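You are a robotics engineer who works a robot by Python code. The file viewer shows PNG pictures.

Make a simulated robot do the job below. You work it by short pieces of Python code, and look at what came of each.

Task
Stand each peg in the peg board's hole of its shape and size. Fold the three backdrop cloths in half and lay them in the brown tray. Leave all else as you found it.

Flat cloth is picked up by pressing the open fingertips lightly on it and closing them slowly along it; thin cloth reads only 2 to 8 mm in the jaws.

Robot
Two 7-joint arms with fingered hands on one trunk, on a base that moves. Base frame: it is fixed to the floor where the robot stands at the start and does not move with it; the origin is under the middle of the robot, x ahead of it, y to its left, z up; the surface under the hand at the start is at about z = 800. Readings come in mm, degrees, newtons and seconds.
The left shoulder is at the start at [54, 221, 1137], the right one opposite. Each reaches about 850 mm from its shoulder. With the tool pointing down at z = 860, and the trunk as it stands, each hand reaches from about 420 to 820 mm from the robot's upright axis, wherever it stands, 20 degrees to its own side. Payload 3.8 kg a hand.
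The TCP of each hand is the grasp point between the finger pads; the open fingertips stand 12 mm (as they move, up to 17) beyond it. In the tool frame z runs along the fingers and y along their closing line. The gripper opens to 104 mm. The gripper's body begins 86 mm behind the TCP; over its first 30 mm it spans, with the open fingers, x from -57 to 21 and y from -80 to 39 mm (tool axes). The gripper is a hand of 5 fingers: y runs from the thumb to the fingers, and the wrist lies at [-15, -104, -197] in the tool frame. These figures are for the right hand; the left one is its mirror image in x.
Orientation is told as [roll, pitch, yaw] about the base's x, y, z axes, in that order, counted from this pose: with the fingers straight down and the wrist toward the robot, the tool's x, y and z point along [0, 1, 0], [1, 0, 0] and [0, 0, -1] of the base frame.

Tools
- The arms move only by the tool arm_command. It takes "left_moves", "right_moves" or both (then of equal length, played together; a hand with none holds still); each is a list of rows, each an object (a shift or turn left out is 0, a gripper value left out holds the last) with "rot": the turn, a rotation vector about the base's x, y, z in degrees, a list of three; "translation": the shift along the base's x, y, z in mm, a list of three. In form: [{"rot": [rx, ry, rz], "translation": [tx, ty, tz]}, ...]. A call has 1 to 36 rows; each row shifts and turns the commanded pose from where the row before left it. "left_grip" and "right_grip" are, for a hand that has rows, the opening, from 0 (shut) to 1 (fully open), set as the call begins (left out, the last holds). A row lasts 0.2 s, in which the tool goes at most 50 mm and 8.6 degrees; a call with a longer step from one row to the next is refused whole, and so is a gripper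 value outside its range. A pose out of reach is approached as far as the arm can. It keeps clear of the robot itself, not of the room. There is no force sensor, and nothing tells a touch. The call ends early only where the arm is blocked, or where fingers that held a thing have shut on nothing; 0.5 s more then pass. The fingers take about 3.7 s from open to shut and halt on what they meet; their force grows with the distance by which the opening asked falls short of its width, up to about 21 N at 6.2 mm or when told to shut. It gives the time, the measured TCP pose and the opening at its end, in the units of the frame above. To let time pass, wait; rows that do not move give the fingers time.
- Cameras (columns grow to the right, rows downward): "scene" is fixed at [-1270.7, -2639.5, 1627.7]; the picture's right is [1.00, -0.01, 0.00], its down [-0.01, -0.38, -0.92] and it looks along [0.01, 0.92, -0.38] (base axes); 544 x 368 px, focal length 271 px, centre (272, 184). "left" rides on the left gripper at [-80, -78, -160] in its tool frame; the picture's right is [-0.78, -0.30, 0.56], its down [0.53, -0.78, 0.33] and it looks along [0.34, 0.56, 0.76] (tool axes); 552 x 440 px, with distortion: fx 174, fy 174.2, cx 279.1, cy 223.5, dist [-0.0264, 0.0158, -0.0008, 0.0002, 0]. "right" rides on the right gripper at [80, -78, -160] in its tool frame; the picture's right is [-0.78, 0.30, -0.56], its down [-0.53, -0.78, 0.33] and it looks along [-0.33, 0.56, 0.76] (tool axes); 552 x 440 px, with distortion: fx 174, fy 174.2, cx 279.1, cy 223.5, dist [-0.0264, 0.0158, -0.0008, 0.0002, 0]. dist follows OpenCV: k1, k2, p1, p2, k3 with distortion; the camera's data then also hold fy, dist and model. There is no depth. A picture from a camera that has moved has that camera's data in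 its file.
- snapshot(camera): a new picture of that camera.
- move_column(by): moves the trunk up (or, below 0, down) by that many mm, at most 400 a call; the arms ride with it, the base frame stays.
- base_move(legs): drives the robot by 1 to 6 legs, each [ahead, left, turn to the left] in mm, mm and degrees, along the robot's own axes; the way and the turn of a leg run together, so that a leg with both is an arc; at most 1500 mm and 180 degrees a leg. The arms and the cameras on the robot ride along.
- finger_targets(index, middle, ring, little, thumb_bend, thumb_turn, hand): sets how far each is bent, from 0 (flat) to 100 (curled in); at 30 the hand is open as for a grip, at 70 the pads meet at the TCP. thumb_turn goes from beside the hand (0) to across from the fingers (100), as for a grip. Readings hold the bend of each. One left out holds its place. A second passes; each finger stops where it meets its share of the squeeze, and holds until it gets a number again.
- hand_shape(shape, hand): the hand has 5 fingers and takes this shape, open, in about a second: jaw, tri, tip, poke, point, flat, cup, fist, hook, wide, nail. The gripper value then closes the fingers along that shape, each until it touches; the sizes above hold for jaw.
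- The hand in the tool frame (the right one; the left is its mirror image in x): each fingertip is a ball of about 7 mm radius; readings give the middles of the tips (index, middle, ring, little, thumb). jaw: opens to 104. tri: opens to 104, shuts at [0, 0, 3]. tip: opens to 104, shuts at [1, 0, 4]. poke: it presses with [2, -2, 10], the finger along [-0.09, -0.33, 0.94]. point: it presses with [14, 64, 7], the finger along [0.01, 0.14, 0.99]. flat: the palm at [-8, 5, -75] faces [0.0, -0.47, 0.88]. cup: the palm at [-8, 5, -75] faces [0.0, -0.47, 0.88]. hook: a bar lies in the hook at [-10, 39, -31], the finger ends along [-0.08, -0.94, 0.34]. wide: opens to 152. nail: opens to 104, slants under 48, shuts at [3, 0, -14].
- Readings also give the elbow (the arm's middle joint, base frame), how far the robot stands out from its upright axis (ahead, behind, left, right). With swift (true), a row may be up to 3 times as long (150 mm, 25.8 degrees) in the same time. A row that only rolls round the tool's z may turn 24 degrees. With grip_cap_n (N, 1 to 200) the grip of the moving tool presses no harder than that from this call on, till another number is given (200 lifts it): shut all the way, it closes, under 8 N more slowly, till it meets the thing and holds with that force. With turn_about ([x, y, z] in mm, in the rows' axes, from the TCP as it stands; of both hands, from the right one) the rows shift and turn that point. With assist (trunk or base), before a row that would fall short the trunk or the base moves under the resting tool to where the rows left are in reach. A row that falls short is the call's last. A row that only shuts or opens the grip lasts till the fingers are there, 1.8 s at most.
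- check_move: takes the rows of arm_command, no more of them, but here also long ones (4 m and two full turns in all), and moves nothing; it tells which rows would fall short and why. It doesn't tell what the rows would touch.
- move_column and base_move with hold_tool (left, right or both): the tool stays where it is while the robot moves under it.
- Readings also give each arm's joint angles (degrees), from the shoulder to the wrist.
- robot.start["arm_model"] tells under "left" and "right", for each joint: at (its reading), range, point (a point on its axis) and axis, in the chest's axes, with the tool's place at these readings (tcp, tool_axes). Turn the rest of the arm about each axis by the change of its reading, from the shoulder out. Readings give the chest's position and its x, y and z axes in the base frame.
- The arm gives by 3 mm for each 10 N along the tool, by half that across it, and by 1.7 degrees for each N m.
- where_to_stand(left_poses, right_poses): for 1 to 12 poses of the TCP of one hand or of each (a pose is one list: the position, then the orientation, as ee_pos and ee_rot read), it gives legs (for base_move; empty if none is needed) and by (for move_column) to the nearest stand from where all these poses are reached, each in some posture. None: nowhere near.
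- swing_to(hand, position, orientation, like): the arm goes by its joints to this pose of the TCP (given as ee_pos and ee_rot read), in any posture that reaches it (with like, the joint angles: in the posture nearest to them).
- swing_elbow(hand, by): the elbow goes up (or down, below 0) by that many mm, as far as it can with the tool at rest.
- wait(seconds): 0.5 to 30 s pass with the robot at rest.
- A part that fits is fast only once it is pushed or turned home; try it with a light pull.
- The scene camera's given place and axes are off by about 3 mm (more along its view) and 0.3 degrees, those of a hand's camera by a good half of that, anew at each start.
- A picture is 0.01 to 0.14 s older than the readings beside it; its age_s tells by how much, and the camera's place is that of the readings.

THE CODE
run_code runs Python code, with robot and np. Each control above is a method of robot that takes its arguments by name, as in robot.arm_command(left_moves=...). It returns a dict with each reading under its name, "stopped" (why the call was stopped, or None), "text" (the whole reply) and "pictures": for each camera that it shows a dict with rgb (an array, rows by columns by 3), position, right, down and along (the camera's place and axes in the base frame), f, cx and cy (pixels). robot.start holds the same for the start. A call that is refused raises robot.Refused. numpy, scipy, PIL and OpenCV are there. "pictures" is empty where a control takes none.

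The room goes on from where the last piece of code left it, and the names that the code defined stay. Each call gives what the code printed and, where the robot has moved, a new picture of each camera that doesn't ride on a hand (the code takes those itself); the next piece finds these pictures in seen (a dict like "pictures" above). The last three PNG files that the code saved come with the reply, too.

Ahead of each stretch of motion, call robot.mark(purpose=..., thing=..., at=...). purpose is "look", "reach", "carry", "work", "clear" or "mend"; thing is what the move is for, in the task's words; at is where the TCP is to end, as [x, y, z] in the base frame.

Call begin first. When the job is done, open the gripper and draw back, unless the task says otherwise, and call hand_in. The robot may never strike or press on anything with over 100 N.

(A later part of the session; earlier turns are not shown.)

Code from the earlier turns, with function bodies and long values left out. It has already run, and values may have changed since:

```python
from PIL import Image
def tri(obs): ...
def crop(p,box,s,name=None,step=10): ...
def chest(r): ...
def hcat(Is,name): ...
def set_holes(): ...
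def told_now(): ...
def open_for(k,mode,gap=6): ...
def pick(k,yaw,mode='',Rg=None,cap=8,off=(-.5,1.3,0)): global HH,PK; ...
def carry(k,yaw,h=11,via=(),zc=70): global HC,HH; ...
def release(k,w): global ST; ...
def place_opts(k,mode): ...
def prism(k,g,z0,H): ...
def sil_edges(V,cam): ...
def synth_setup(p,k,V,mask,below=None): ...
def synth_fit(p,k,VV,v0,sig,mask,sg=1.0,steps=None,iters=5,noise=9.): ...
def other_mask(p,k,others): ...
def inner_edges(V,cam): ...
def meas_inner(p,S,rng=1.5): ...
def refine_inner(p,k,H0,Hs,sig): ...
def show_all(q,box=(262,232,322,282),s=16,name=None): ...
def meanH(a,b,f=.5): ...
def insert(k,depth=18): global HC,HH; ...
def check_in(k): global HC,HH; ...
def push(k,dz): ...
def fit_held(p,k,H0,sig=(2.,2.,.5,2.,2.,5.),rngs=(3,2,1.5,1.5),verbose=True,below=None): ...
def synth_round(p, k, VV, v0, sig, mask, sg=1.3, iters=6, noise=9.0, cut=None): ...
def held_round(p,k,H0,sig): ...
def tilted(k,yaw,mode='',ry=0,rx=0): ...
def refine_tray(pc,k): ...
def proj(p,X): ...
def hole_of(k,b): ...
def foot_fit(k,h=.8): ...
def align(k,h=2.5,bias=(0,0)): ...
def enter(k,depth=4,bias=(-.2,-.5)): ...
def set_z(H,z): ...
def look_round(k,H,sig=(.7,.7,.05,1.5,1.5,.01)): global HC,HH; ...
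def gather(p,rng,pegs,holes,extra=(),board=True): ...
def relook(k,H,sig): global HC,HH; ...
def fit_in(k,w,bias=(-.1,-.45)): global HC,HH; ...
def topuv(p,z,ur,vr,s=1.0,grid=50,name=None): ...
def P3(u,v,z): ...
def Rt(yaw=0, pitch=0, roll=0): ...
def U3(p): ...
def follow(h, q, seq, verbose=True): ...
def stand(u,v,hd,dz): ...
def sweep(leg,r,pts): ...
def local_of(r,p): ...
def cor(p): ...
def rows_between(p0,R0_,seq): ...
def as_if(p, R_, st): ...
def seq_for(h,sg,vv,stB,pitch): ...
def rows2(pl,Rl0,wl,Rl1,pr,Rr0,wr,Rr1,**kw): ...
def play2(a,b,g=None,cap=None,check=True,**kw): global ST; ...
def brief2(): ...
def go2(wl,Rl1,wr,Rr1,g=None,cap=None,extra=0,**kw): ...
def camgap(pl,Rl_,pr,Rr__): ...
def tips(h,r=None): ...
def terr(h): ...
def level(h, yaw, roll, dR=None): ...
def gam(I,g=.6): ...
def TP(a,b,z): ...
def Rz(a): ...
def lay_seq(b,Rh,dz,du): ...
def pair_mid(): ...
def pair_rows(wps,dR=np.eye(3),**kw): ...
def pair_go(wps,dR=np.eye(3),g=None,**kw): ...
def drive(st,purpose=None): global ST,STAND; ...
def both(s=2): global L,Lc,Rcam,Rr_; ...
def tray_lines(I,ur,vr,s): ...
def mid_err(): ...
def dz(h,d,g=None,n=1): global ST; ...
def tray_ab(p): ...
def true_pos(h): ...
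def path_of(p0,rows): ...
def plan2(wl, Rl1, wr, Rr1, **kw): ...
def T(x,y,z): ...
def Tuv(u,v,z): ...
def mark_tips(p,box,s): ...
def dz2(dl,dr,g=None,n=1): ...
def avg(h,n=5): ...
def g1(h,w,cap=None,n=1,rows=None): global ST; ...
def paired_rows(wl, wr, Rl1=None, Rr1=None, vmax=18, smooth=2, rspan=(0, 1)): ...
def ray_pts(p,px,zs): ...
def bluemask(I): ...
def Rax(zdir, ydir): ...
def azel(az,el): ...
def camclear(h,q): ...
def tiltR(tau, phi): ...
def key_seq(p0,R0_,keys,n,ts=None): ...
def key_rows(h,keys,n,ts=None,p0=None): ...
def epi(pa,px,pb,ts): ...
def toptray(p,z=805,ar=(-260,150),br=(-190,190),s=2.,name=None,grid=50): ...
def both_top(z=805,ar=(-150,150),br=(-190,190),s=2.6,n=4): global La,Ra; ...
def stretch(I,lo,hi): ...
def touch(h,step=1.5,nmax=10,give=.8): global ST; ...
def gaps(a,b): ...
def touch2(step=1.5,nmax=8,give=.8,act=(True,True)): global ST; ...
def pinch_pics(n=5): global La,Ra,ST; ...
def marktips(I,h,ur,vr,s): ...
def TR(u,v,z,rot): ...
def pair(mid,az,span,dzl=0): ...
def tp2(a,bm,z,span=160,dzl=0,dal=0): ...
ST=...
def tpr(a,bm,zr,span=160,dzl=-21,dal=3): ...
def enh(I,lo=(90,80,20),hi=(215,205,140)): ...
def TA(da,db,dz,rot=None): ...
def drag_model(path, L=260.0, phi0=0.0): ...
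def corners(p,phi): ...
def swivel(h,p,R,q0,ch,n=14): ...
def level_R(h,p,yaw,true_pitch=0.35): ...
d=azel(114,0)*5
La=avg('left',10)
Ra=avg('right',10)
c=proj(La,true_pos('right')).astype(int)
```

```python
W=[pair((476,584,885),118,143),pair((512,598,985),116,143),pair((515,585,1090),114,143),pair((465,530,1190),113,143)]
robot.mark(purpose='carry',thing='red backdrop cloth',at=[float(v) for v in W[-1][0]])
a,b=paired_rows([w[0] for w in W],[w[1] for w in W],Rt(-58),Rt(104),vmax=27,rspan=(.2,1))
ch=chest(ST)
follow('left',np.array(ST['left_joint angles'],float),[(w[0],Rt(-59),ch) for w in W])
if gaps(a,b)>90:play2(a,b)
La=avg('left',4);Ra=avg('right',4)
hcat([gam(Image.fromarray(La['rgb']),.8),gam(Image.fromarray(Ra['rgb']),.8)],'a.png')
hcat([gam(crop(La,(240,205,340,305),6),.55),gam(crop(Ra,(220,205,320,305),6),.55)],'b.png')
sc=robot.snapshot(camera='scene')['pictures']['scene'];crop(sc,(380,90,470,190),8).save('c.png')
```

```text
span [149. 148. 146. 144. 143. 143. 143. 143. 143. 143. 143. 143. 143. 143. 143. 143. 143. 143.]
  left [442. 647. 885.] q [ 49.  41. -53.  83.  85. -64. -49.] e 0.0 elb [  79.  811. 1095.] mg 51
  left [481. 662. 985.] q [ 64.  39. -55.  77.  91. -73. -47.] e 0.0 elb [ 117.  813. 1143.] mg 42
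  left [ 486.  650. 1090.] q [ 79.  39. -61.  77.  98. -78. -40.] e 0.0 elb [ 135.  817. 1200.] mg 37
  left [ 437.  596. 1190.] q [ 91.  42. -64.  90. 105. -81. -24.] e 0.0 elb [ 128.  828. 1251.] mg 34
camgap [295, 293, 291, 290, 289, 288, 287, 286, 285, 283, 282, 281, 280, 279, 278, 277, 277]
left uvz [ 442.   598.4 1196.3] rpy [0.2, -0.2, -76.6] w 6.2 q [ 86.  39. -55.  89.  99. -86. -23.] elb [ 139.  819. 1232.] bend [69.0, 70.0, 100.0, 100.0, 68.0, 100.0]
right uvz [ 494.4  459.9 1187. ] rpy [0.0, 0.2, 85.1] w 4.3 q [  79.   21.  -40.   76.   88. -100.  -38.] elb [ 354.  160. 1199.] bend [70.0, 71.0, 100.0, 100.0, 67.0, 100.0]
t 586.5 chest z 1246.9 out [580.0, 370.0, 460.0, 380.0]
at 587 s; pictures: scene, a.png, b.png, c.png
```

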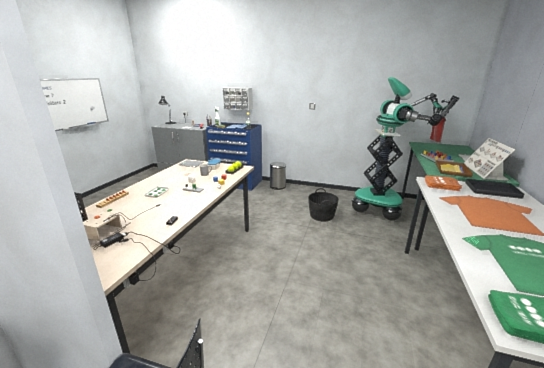

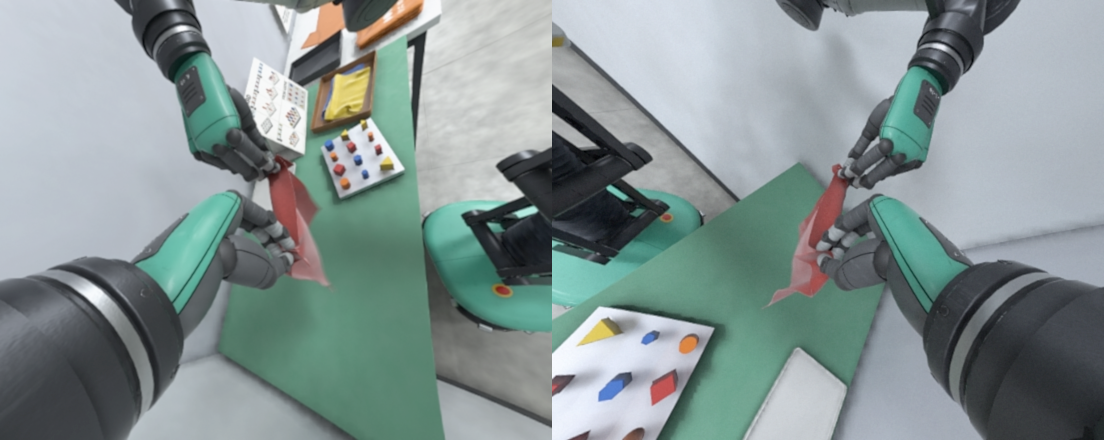

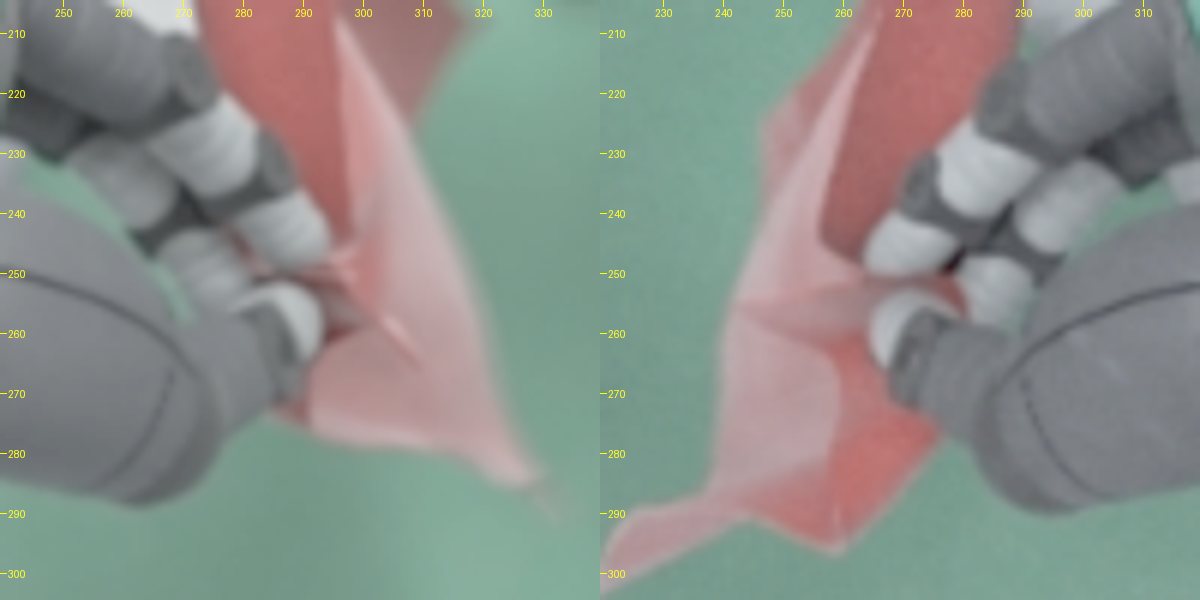

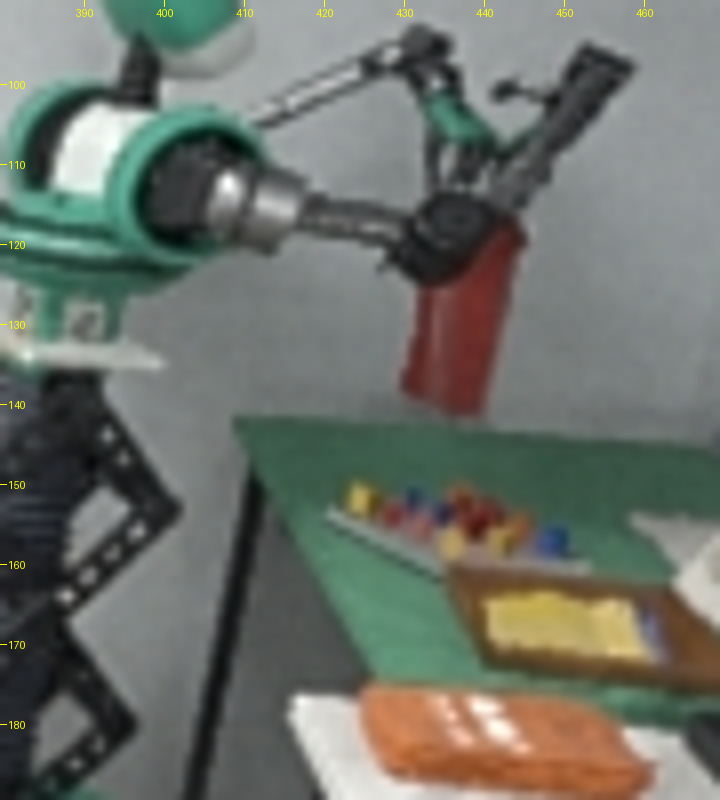

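```python
robot.mark(purpose='carry',thing='red backdrop cloth',at=[float(v) for v in P3(510,-30,1190)])
drive((9,-24,-11.9))
La=avg('left',3);Ra=avg('right',3)
hcat([gam(crop(La,(255,135,375,335),5),.65),gam(crop(Ra,(190,135,310,335),5),.65)],'a.png')
sc=robot.snapshot(camera='scene')['pictures']['scene'];crop(sc,(410,90,490,190),9).save('c.png')
print(tray_ab(true_pos('left')),tray_ab(true_pos('right')))
```

```text
stand [  8. -21.] -11.8 None
left uvz [ 523.2  -27.5 1196.2] rpy [0.1, -0.1, -103.5] w 6.2 q [ 86.  39. -55.  89.  99. -86. -23.] elb [ 352.  303. 1233.] bend [69.0, 70.0, 100.0, 100.0, 68.0, 100.0]
right uvz [ 506.6 -175.1 1187.2] rpy [0.0, 0.3, 58.1] w 4.3 q [  79.   21.  -40.   76.   88. -100.  -38.] elb [ 244. -382. 1199.] bend [70.0, 71.0, 100.0, 100.0, 67.0, 100.0]
t 590.1 chest z 1247.0 out [580.0, 390.0, 470.0, 380.0] 
[   1.24  138.6  1188.78] [  -6.9    -6.34 1189.  ]
at 591 s; pictures: scene, a.png, c.png
```

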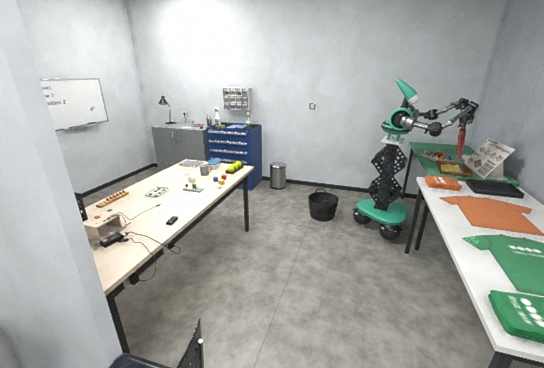

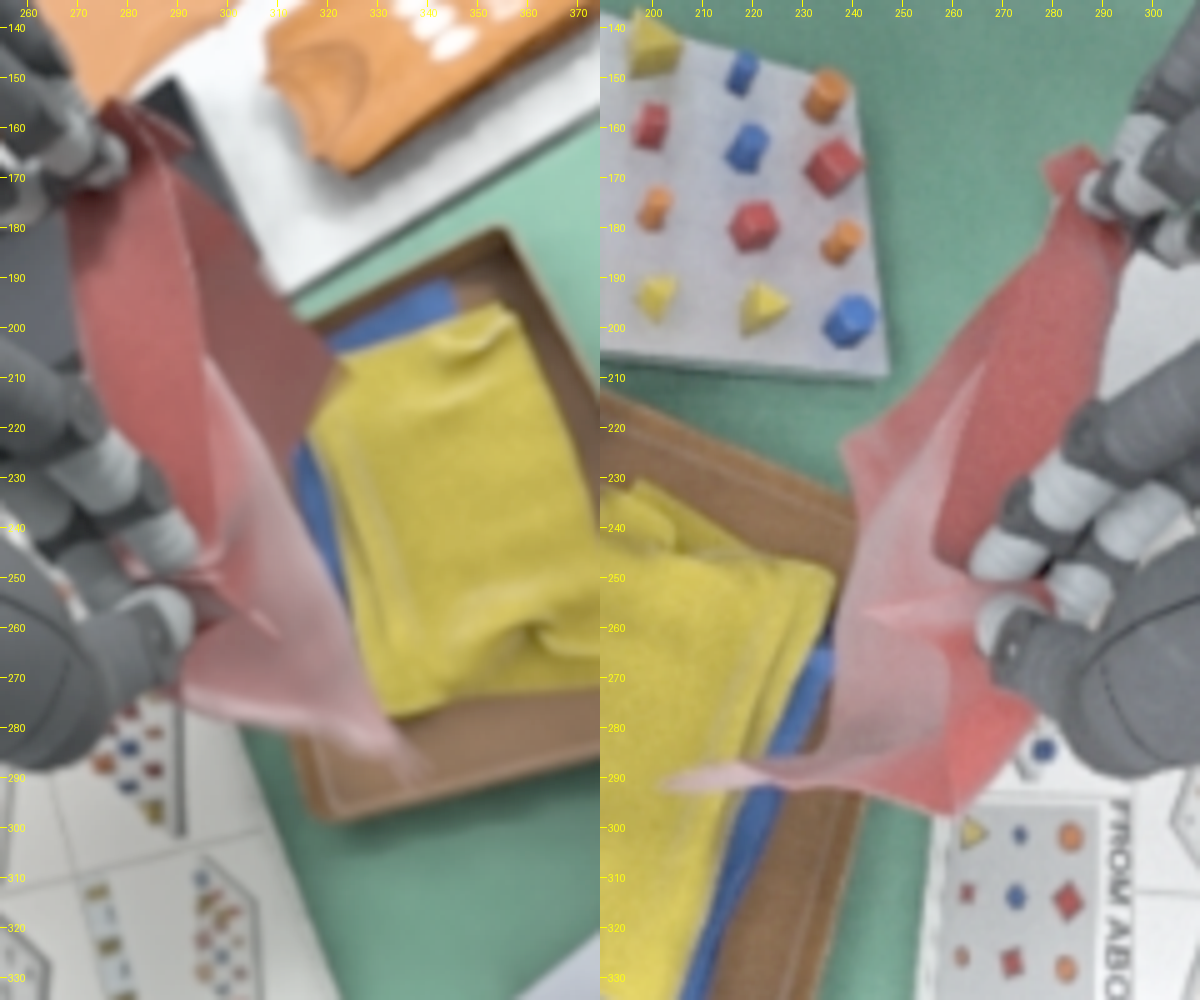

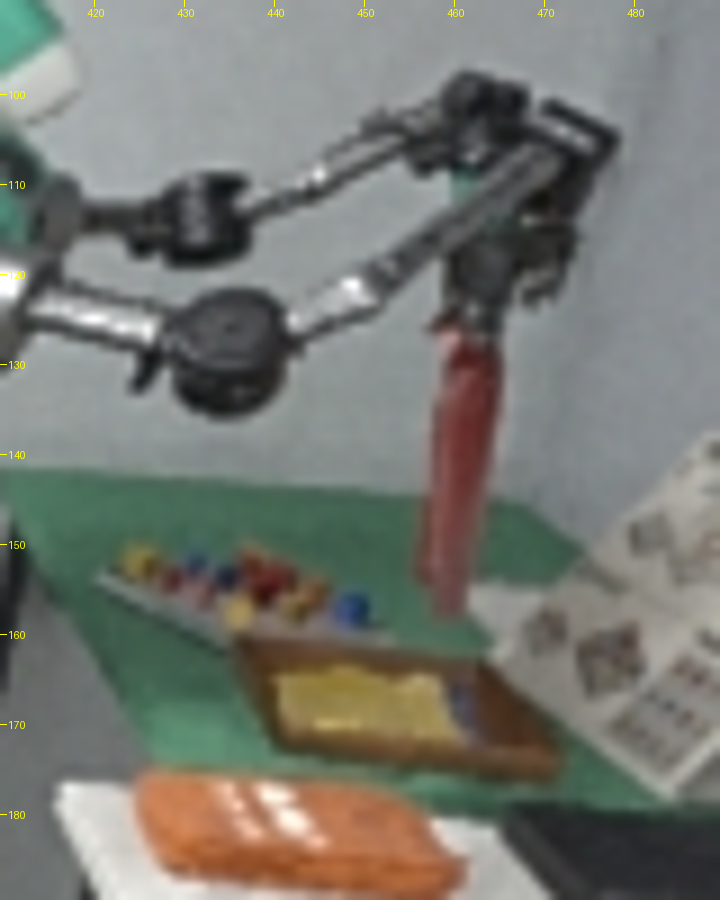

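```python
import time;time.sleep(2.0)
La=avg('left',8);Ra=avg('right',8)
gam(crop(La,(255,140,365,310),6),.6).save('a.png');gam(crop(Ra,(195,150,305,320),6),.6).save('b.png')
ps=[robot.snapshot(camera='scene')['pictures']['scene'] for _ in range(6)];sc=dict(ps[0]);sc['rgb']=np.mean([p['rgb'] for p in ps],0).astype(np.uint8)
gam(crop(sc,(440,115,480,170),16),.7).save('c.png')
```

```text
at 594 s; pictures: a.png, b.png, c.png
```

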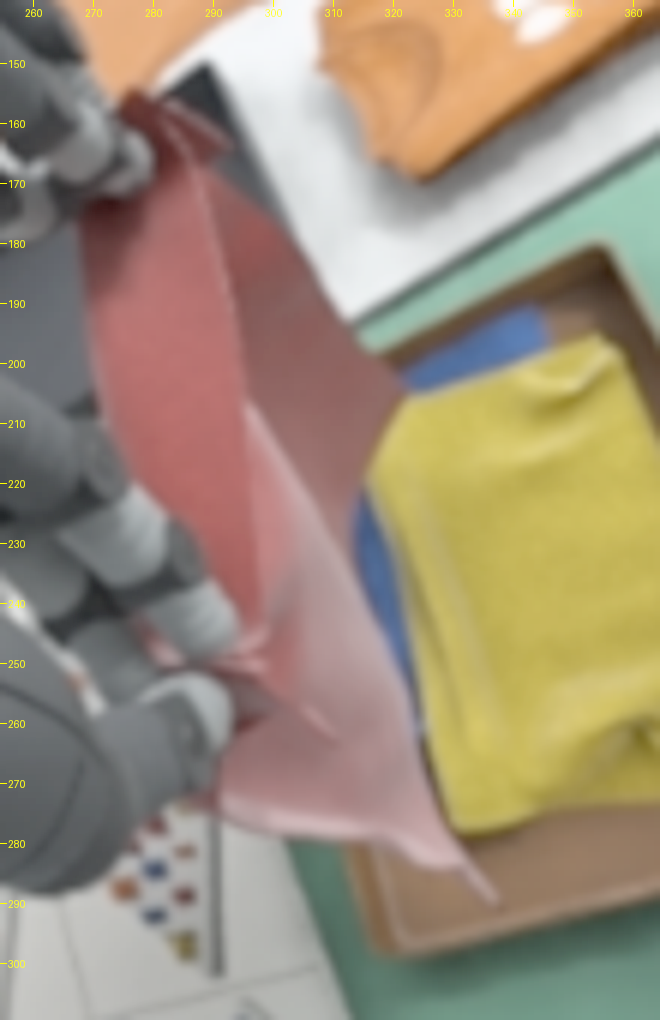

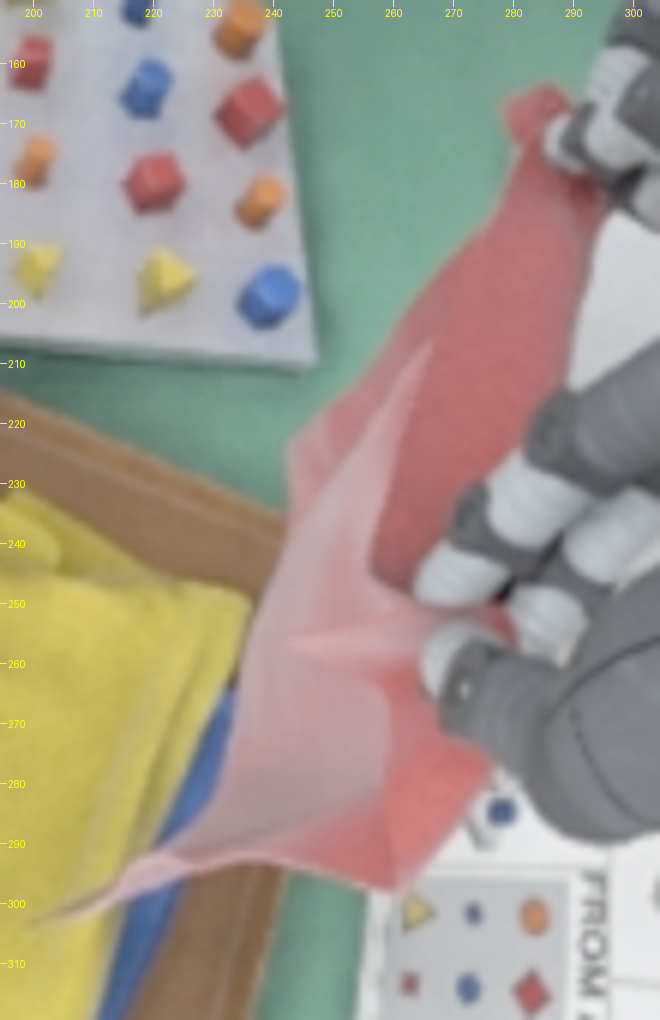

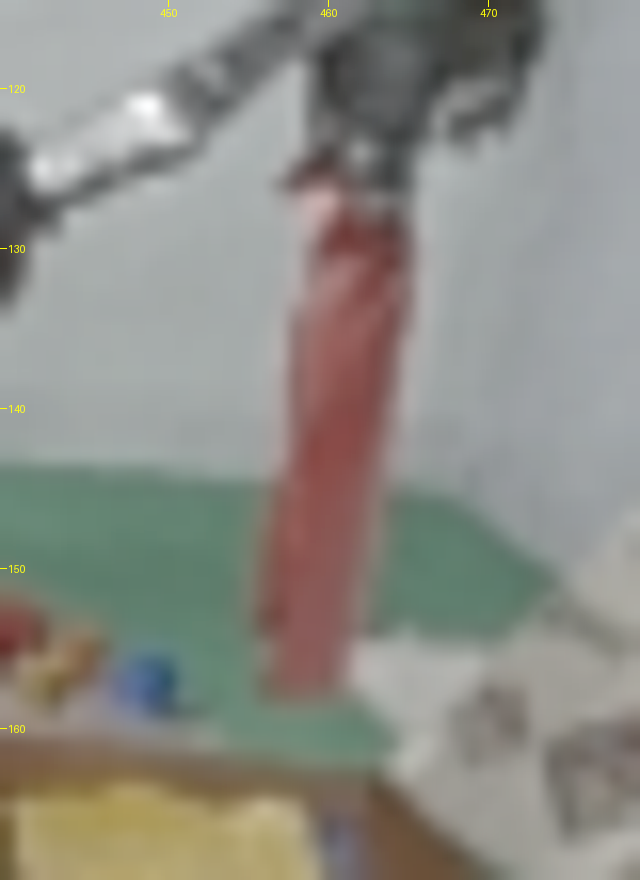

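```python
for n,a_,b_ in [('BL',(337.5,290),(242,224)),('BR',(323,204),(198.5,304)),('TL',(310.5,262),(278.5,166.5)),('TR',(293.5,163.5),(242.5,257)),('mid top',(295.5,206),(266.5,206))]:
    X,e=tri([(La,np.array(a_,float)),(Ra,np.array(b_,float))]);print(n,tray_ab(X).round(1),e)
print(tray_ab(La['position']),tray_ab(Ra['position']))
hcat([gam(toptray(La,900,(-120,120),(-120,260),1.8),.7),gam(toptray(Ra,900,(-120,120),(-120,260),1.8),.7)],'b.png')
```

```text
BL [ 28.5 156.9 907. ] [array([ 0.8, -0.2]), array([0.6, 0.2])]
BR [-10.9 -67.3 921.8] [array([ 0.5, -0.2]), array([0.7, 0.2])]
TL [ -17.7  146.8 1164.8] [array([ 0.2, -0. ]), array([0.1, 0. ])]
TR [ -30.   -13.  1156.7] [array([-0.1,  0. ]), array([-0.2, -0.1])]
mid top [ -17.8   66.5 1162. ] [array([ 0.8, -0.2]), array([0.8, 0.2])]
[ -85.62  200.03 1349.69] [ -96.98  -74.51 1351.08]
at 594 s; pictures: b.png
```

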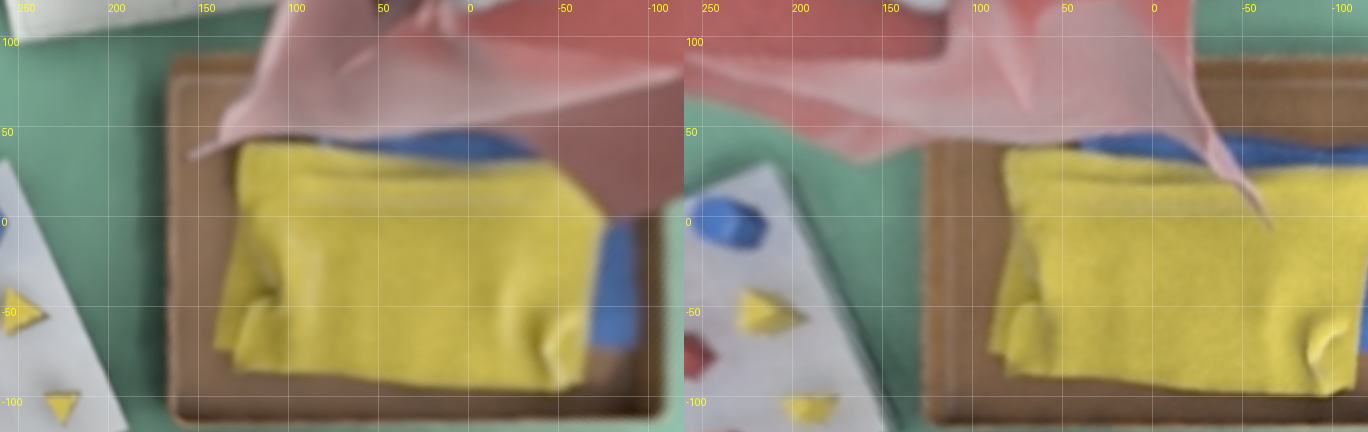

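```python
W=[tpr(-132,-2,1122,143,10,0)]
robot.mark(purpose='carry',thing='red backdrop cloth',at=[float(v) for v in W[-1][0]])
a,b=paired_rows([w[0] for w in W],[w[1] for w in W],Rt(-3.8-78),Rt(-3.8+78),vmax=13)
if gaps(a,b)>90:play2(a,b)
time.sleep(1.5)
La=avg('left',6);Ra=avg('right',6)
gam(crop(La,(255,140,365,310),6),.6).save('a.png');gam(crop(Ra,(195,150,305,320),6),.6).save('b.png')
sc=robot.snapshot(camera='scene')['pictures']['scene'];crop(sc,(420,120,490,185),11).save('c.png')
print(tray_ab(true_pos('left')),tray_ab(true_pos('right')))
```

```text
span [145. 145. 145. 145. 145. 144. 144. 144. 144. 144. 144. 144. 144. 143. 143. 143.]
camgap [276, 276, 275, 274, 273, 272, 272, 271, 270, 269, 269, 268, 267, 267, 266]
left uvz [ 385.8  -89.9 1139.5] rpy [0.0, 0.0, -100.4] w 6.2 q [ 80.  42. -60. 120.  88. -76.   6.] elb [ 344.  315. 1206.] bend [69.0, 70.0, 100.0, 100.0, 68.0, 100.0]
right uvz [ 377.3 -236.2 1119.6] rpy [0.1, -0.2, 55.4] w 4.3 q [ 53.  46. -28. 113.  96. -96. -30.] elb [ 128. -473. 1128.] bend [70.0, 71.0, 100.0, 100.0, 67.0, 100.0]
t 597.6 chest z 1247.4 out [460.0, 390.0, 470.0, 500.0] 
[-132.66   67.41 1133.84] [-131.68  -76.37 1121.25]
at 600 s; pictures: scene, a.png, b.png, c.png
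```

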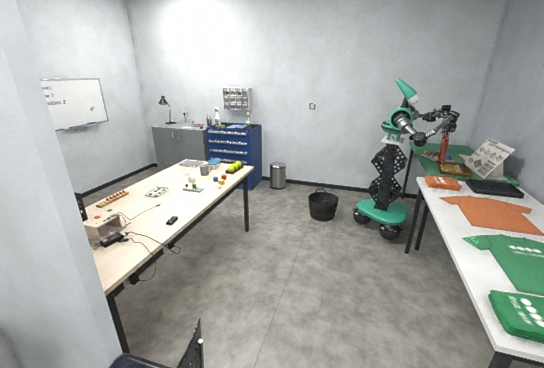

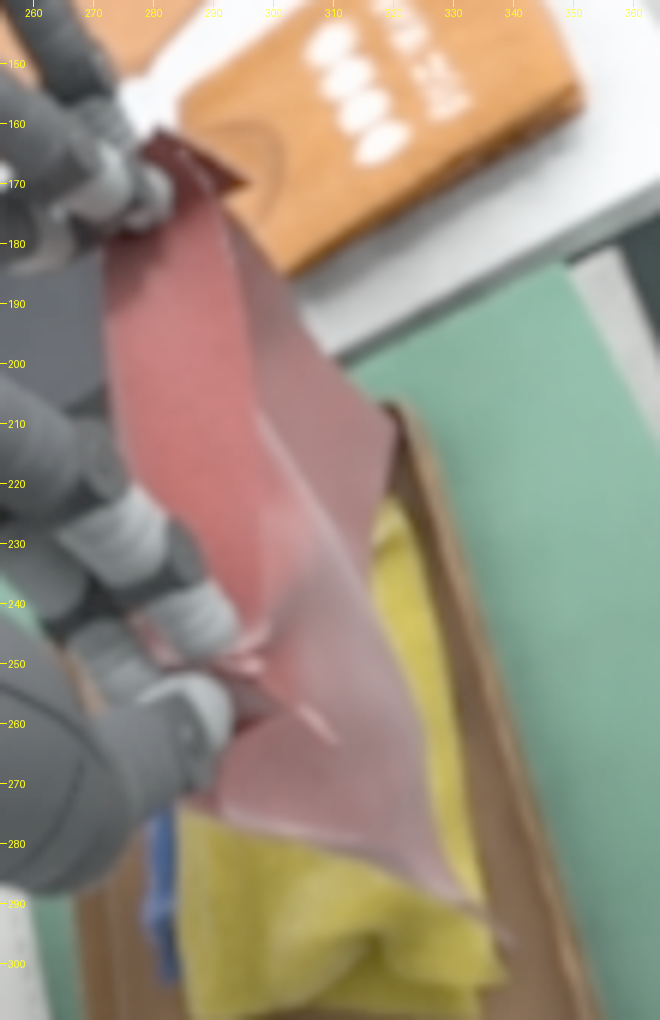

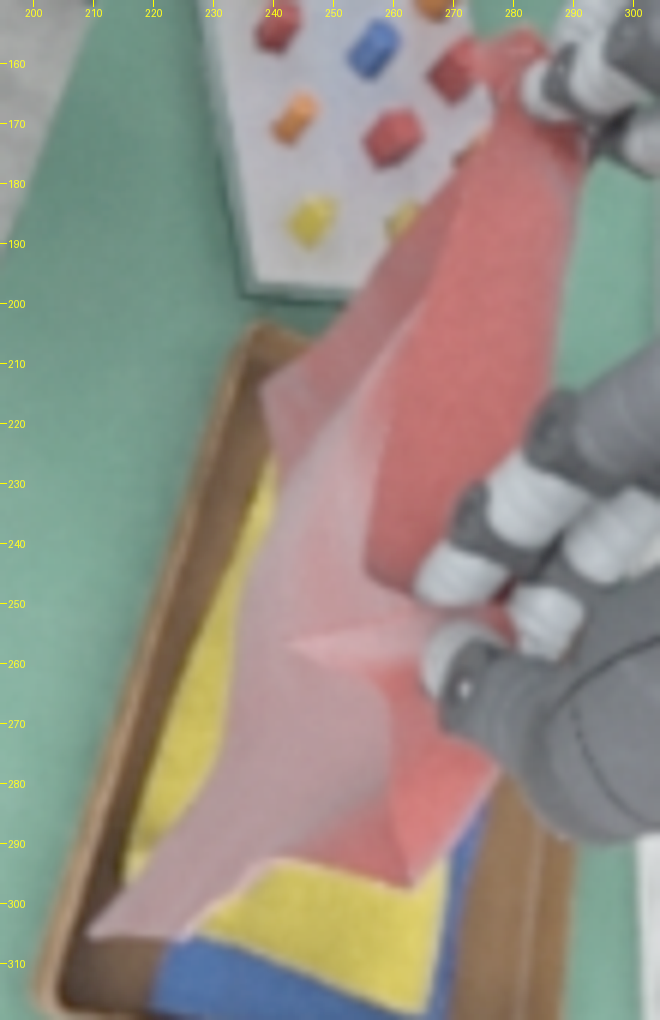

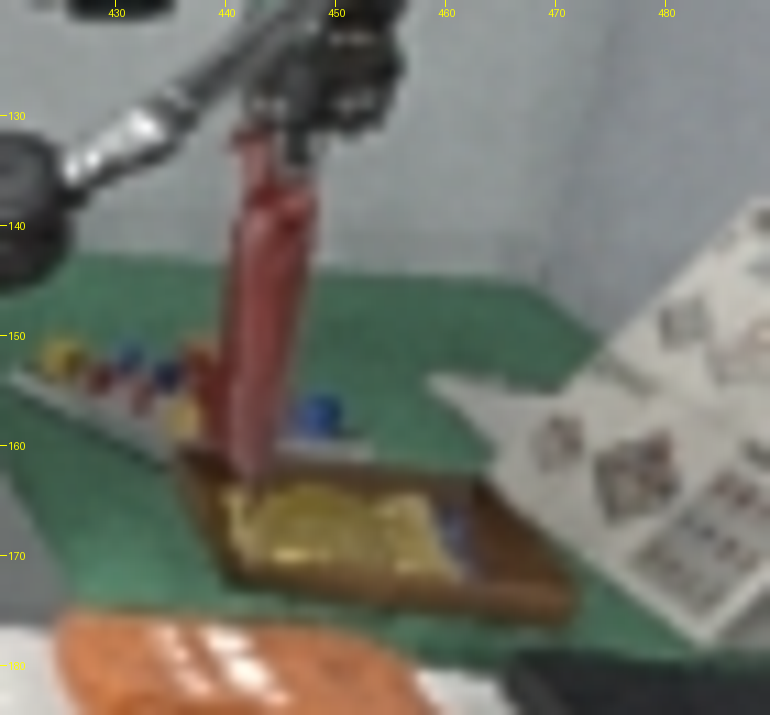

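```python
for n,a_,b_ in [('BL',(340,296.5),(237.5,214.5)),('BR',(320.5,210),(209,305.5))]:
    X,e=tri([(La,np.array(a_,float)),(Ra,np.array(b_,float))]);print(n,tray_ab(X).round(1),e)
hcat([gam(toptray(La,850,(-170,20),(-180,180),2),.7),gam(toptray(Ra,850,(-170,20),(-180,180),2),.7)],'b.png')
```

```text
BL [-111.5  104.3  855.5] [array([ 1.6, -0.3]), array([1.3, 0.4])]
BR [-117.1 -132.   849.3] [array([-0.,  0.]), array([-0., -0.])]
at 600 s; pictures: b.png
```

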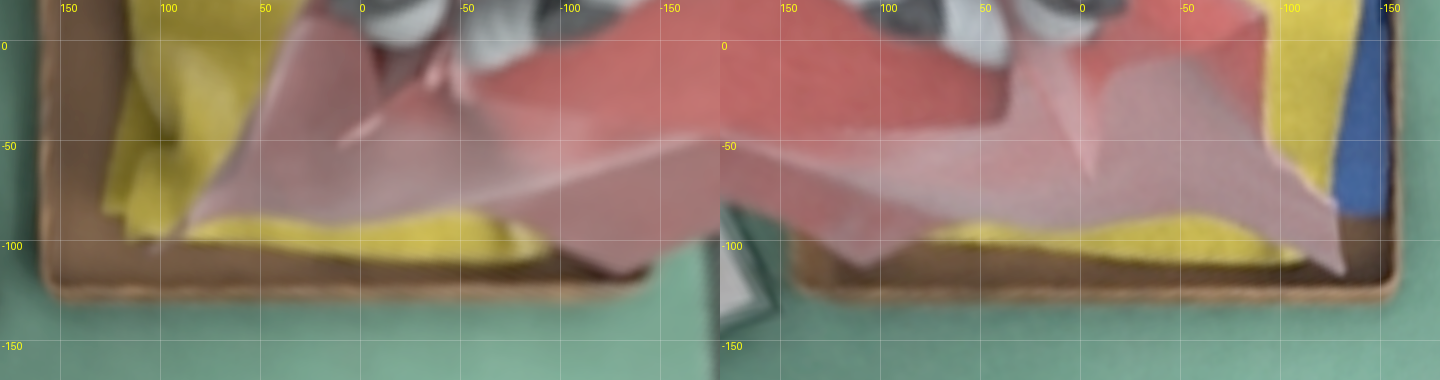

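```python
W=[tpr(-128,5,1100,143,11,0),tpr(-121,6,1080,143,11,0),tpr(-42,6,1018,143,10,0)]
robot.mark(purpose='work',thing='red backdrop cloth: lay it in the brown tray and fold it',at=[float(v) for v in W[-1][0]])
a,b=paired_rows([w[0] for w in W],[w[1] for w in W],Rt(-3.8-74),Rt(-3.8+74),vmax=10)
if gaps(a,b)>90:play2(a,b)
both_top(812,(-150,150),(-190,190),2.2)
sc=robot.snapshot(camera='scene')['pictures']['scene'];crop(sc,(420,120,490,185),11).save('c.png')
print(tray_ab(true_pos('left')),tray_ab(true_pos('right')))
```

```text
span [144. 144. 144. 144. 143. 143. 143. 143. 143. 143. 143. 143. 143. 143. 143. 143. 143. 143.]
camgap [266, 266, 264, 263, 262, 261, 260, 260, 259, 258, 257, 256, 255, 254, 253, 252, 252]
left uvz [ 476.9  -85.8 1033.8] rpy [-0.1, 0.3, -96.7] w 6.2 q [ 70.  40. -65. 105.  80. -67.  -8.] elb [ 336.  311. 1163.] bend [69.0, 70.0, 100.0, 100.0, 68.0, 100.0]
right uvz [ 468.  -230.8 1016.7] rpy [-0.5, 0.1, 51.8] w 4.3 q [ 51.  36. -38.  94.  82. -86. -42.] elb [ 155. -436. 1100.] bend [70.0, 71.0, 100.0, 100.0, 67.0, 100.0]
t 603.6 chest z 1247.4 out [550.0, 390.0, 460.0, 460.0] 
[ -43.99   77.47 1026.71] [ -40.92  -64.39 1019.08]
at 604 s; pictures: scene, a.png, b.png, c.png
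```

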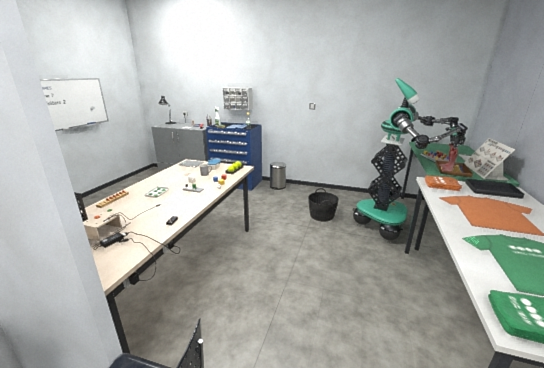

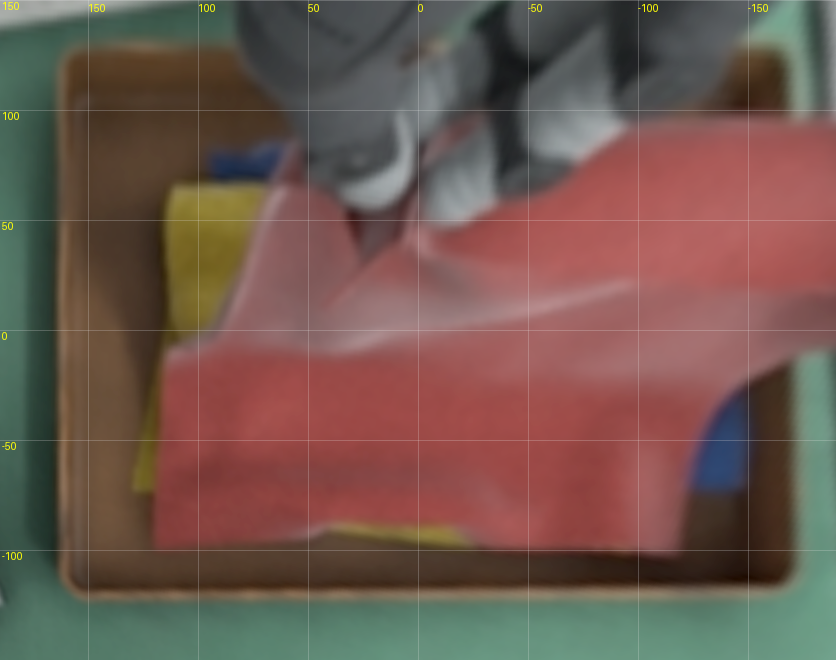

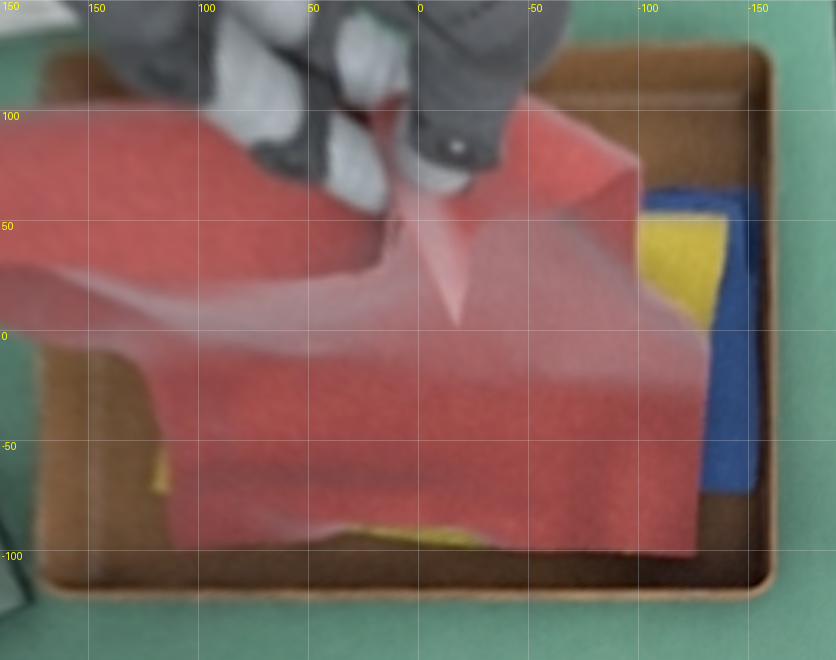

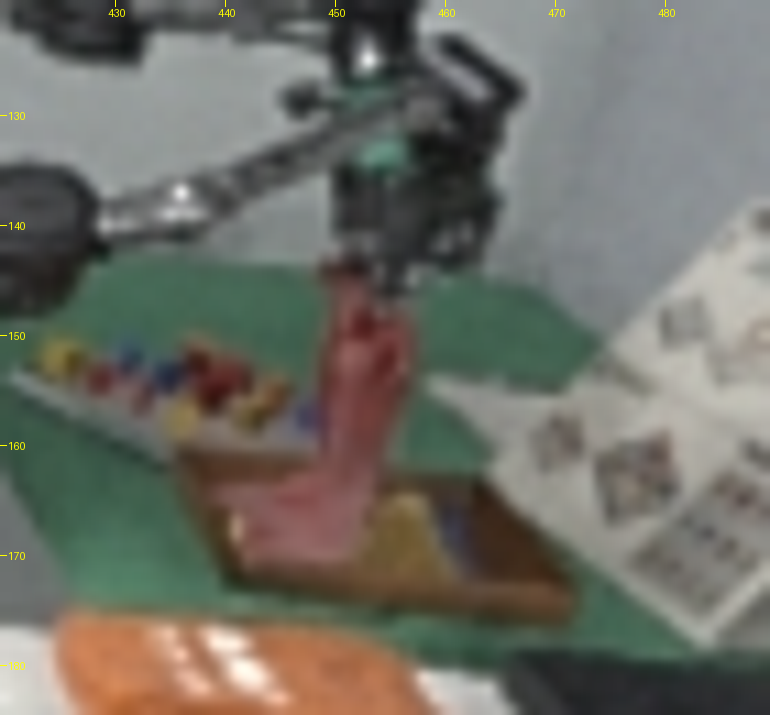

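```python
W=[tpr(14,5,1016,143,9,0)]
a,b=paired_rows([w[0] for w in W],[w[1] for w in W],Rt(-3.8-71),Rt(-3.8+71),vmax=10)
if gaps(a,b)>90:play2(a,b)
both_top(812,(-150,150),(-190,190),2.2)
sc=robot.snapshot(camera='scene')['pictures']['scene'];crop(sc,(420,120,490,185),11).save('c.png')
print(tray_ab(true_pos('left')),tray_ab(true_pos('right')))
```

```text
span [142. 142. 142. 143. 143. 143. 143. 143. 143.]
camgap [251, 250, 248, 247, 245, 244, 243, 243]
left uvz [ 534.3  -91.  1032.1] rpy [0.0, -0.2, -93.6] w 6.2 q [ 72.  36. -65.  92.  82. -66. -13.] elb [ 347.  288. 1168.] bend [69.0, 70.0, 100.0, 100.0, 68.0, 100.0]
right uvz [ 522.1 -236.4 1013.9] rpy [0.5, 0.0, 48.3] w 4.3 q [ 58.  29. -40.  79.  80. -86. -45.] elb [ 191. -411. 1112.] bend [70.0, 71.0, 100.0, 100.0, 67.0, 100.0]
t 606.4 chest z 1246.7 out [610.0, 390.0, 440.0, 420.0] 
[  13.61   76.06 1024.18] [  13.74  -66.04 1016.43]
at 607 s; pictures: scene, a.png, b.png, c.png
```

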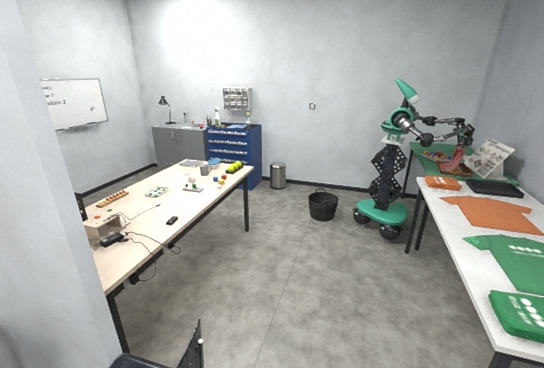

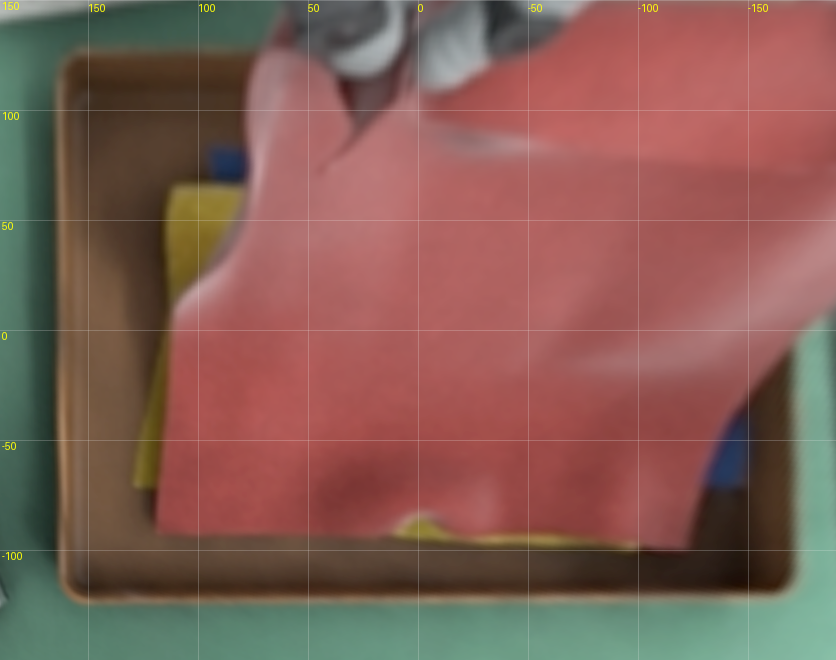

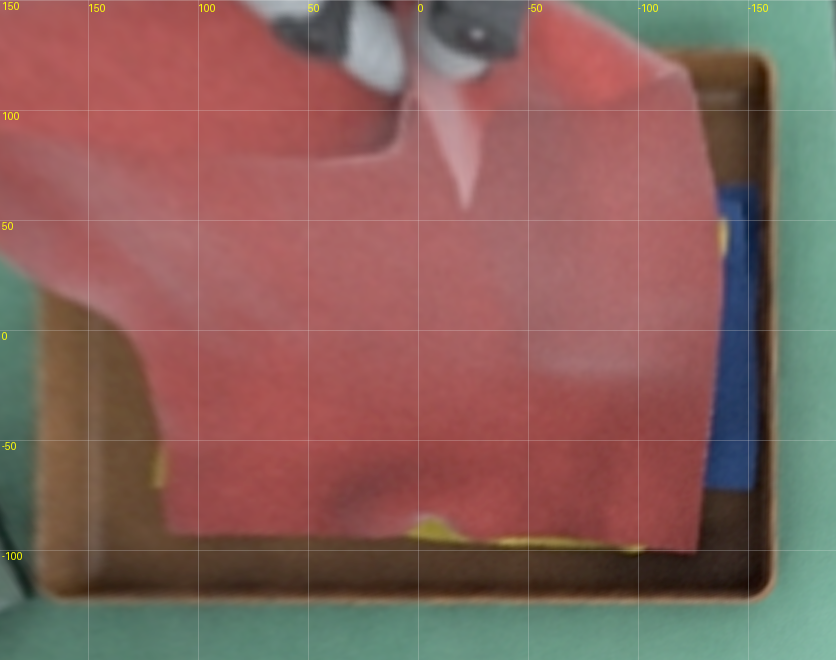

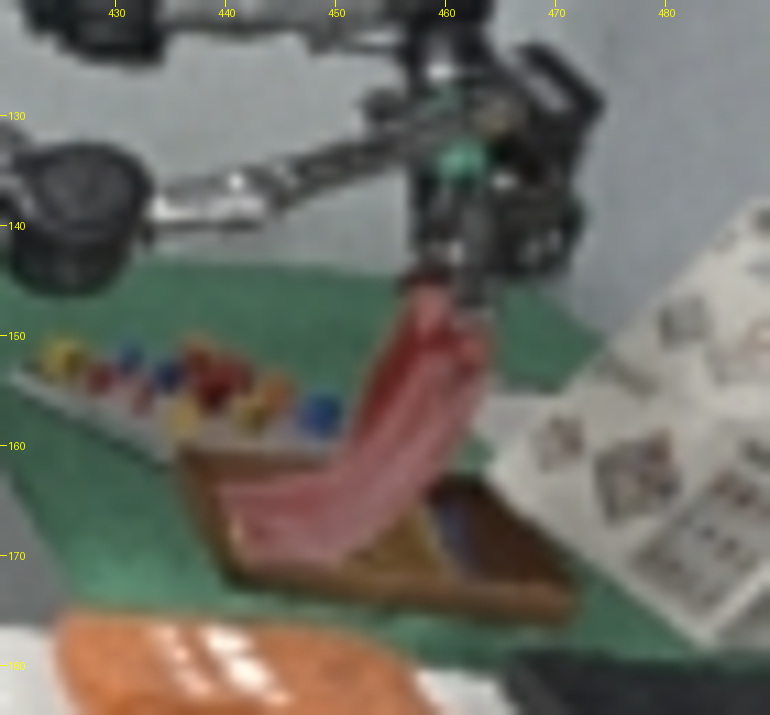

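```python
W=[tpr(36,4,1014,143,9,-8),tpr(68,2,935,143,8,0),tpr(52,1,900,143,6,2)]
a,b=paired_rows([w[0] for w in W],[w[1] for w in W],Rt(-3.8-68),Rt(-3.8+66),vmax=11,smooth=1)
if gaps(a,b)>90:play2(a,b)
both_top(814,(-150,150),(-190,190),2.2)
sc=robot.snapshot(camera='scene')['pictures']['scene'];crop(sc,(420,120,490,185),11).save('c.png')
print(tray_ab(true_pos('left')),tray_ab(true_pos('right')))
```

```text
span [142. 142. 143. 143. 143. 143. 143. 143. 143. 143. 143. 143. 143. 143. 143. 143. 143.]
camgap [242, 242, 241, 240, 239, 238, 237, 236, 235, 234, 233, 232, 231, 229, 229, 228]
left uvz [574.4 -96.6 914.4] rpy [0.3, 0.1, -90.3] w 6.2 q [ 65.  29. -70.  76.  78. -54. -22.] elb [ 342.  257. 1128.] bend [69.0, 70.0, 100.0, 100.0, 68.0, 100.0]
right uvz [ 560.4 -243.4  897.4] rpy [-0.1, -0.1, 43.7] w 4.3 q [ 54.  22. -42.  61.  74. -73. -56.] elb [ 197. -378. 1087.] bend [70.0, 71.0, 100.0, 100.0, 67.0, 100.0]
t 610.2 chest z 1246.9 out [650.0, 390.0, 420.0, 390.0] 
[ 52.25  73.   906.38] [ 53.39 -70.24 900.31]
at 610 s; pictures: scene, a.png, b.png, c.png
```

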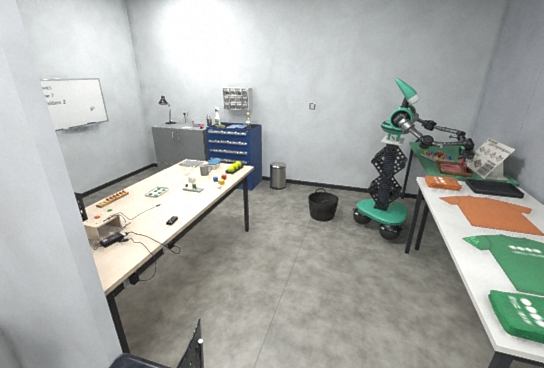

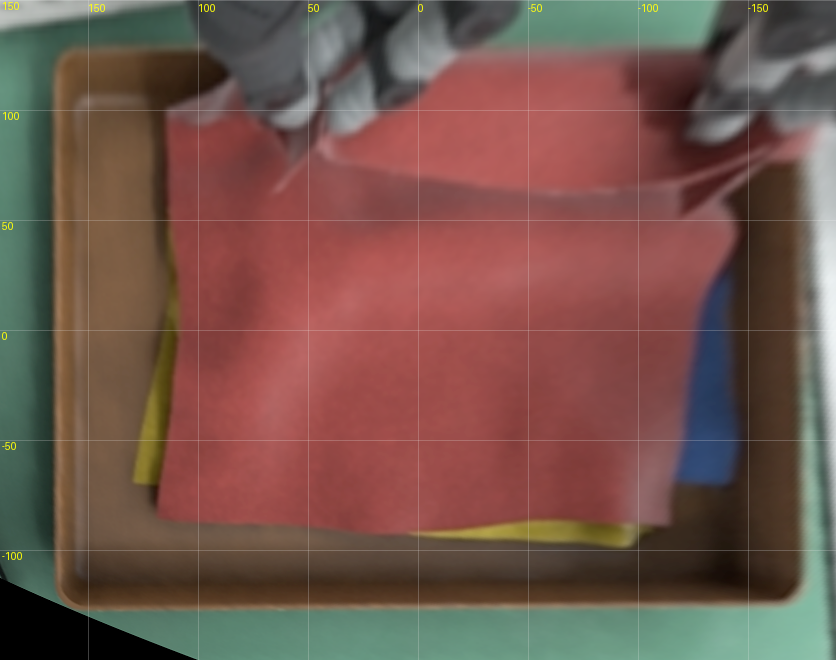

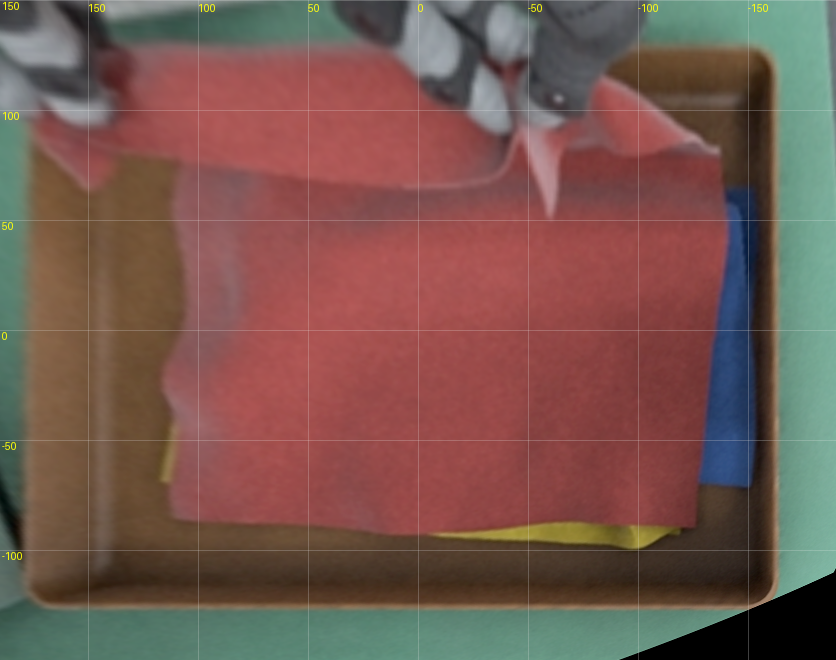

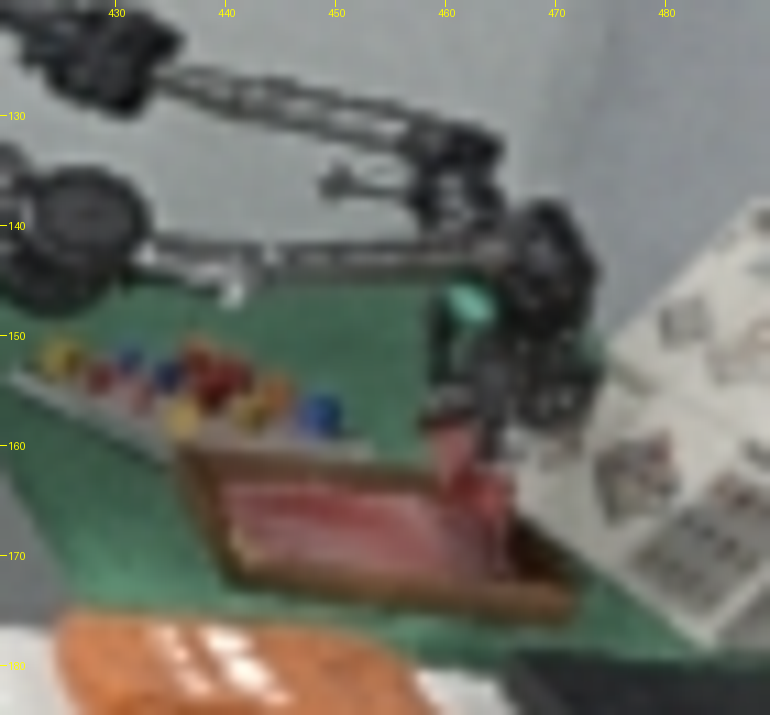

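```python
W=[tpr(25,2,875,145,4,2),tpr(-15,3,858,147,1,2),tpr(-60,4,850,148,-2,1)]
robot.mark(purpose='work',thing='red backdrop cloth: fold it in half',at=[float(v) for v in W[-1][0]])
a,b=paired_rows([w[0] for w in W],[w[1] for w in W],Rt(-3.8-82),Rt(-3.8+84),vmax=11)
if gaps(a,b)>90:play2(a,b)
both_top(815,(-150,150),(-190,190),2.2)
hcat([gam(crop(La,(245,210,335,300),7),.55),gam(crop(Ra,(222,210,312,300),7),.55)],'c.png')
print(tray_ab(true_pos('left')),tray_ab(true_pos('right')))
```

```text
span [143. 144. 144. 144. 145. 145. 146. 146. 147. 147. 147. 148. 148. 148. 148.]
camgap [231, 235, 240, 245, 250, 255, 260, 265, 270, 275, 279, 284, 286, 288]
left uvz [463.8 -84.3 855.7] rpy [-0.4, -0.2, -104.3] w 6.2 q [ 54.  38. -72.  94.  77. -51. -28.] elb [ 308.  304. 1098.] bend [69.0, 70.0, 100.0, 100.0, 68.0, 100.0]
right uvz [ 446.6 -235.6  847.1] rpy [0.0, -0.1, 61.2] w 4.3 q [ 39.  34. -43.  83.  81. -75. -66.] elb [ 123. -420. 1054.] bend [70.0, 71.0, 100.0, 100.0, 67.0, 100.0]
t 613.3 chest z 1247.4 out [540.0, 390.0, 450.0, 450.0] 
[-59.93  77.94 849.37] [-60.77 -70.38 849.93]
at 613 s; pictures: scene, a.png, b.png, c.png
```

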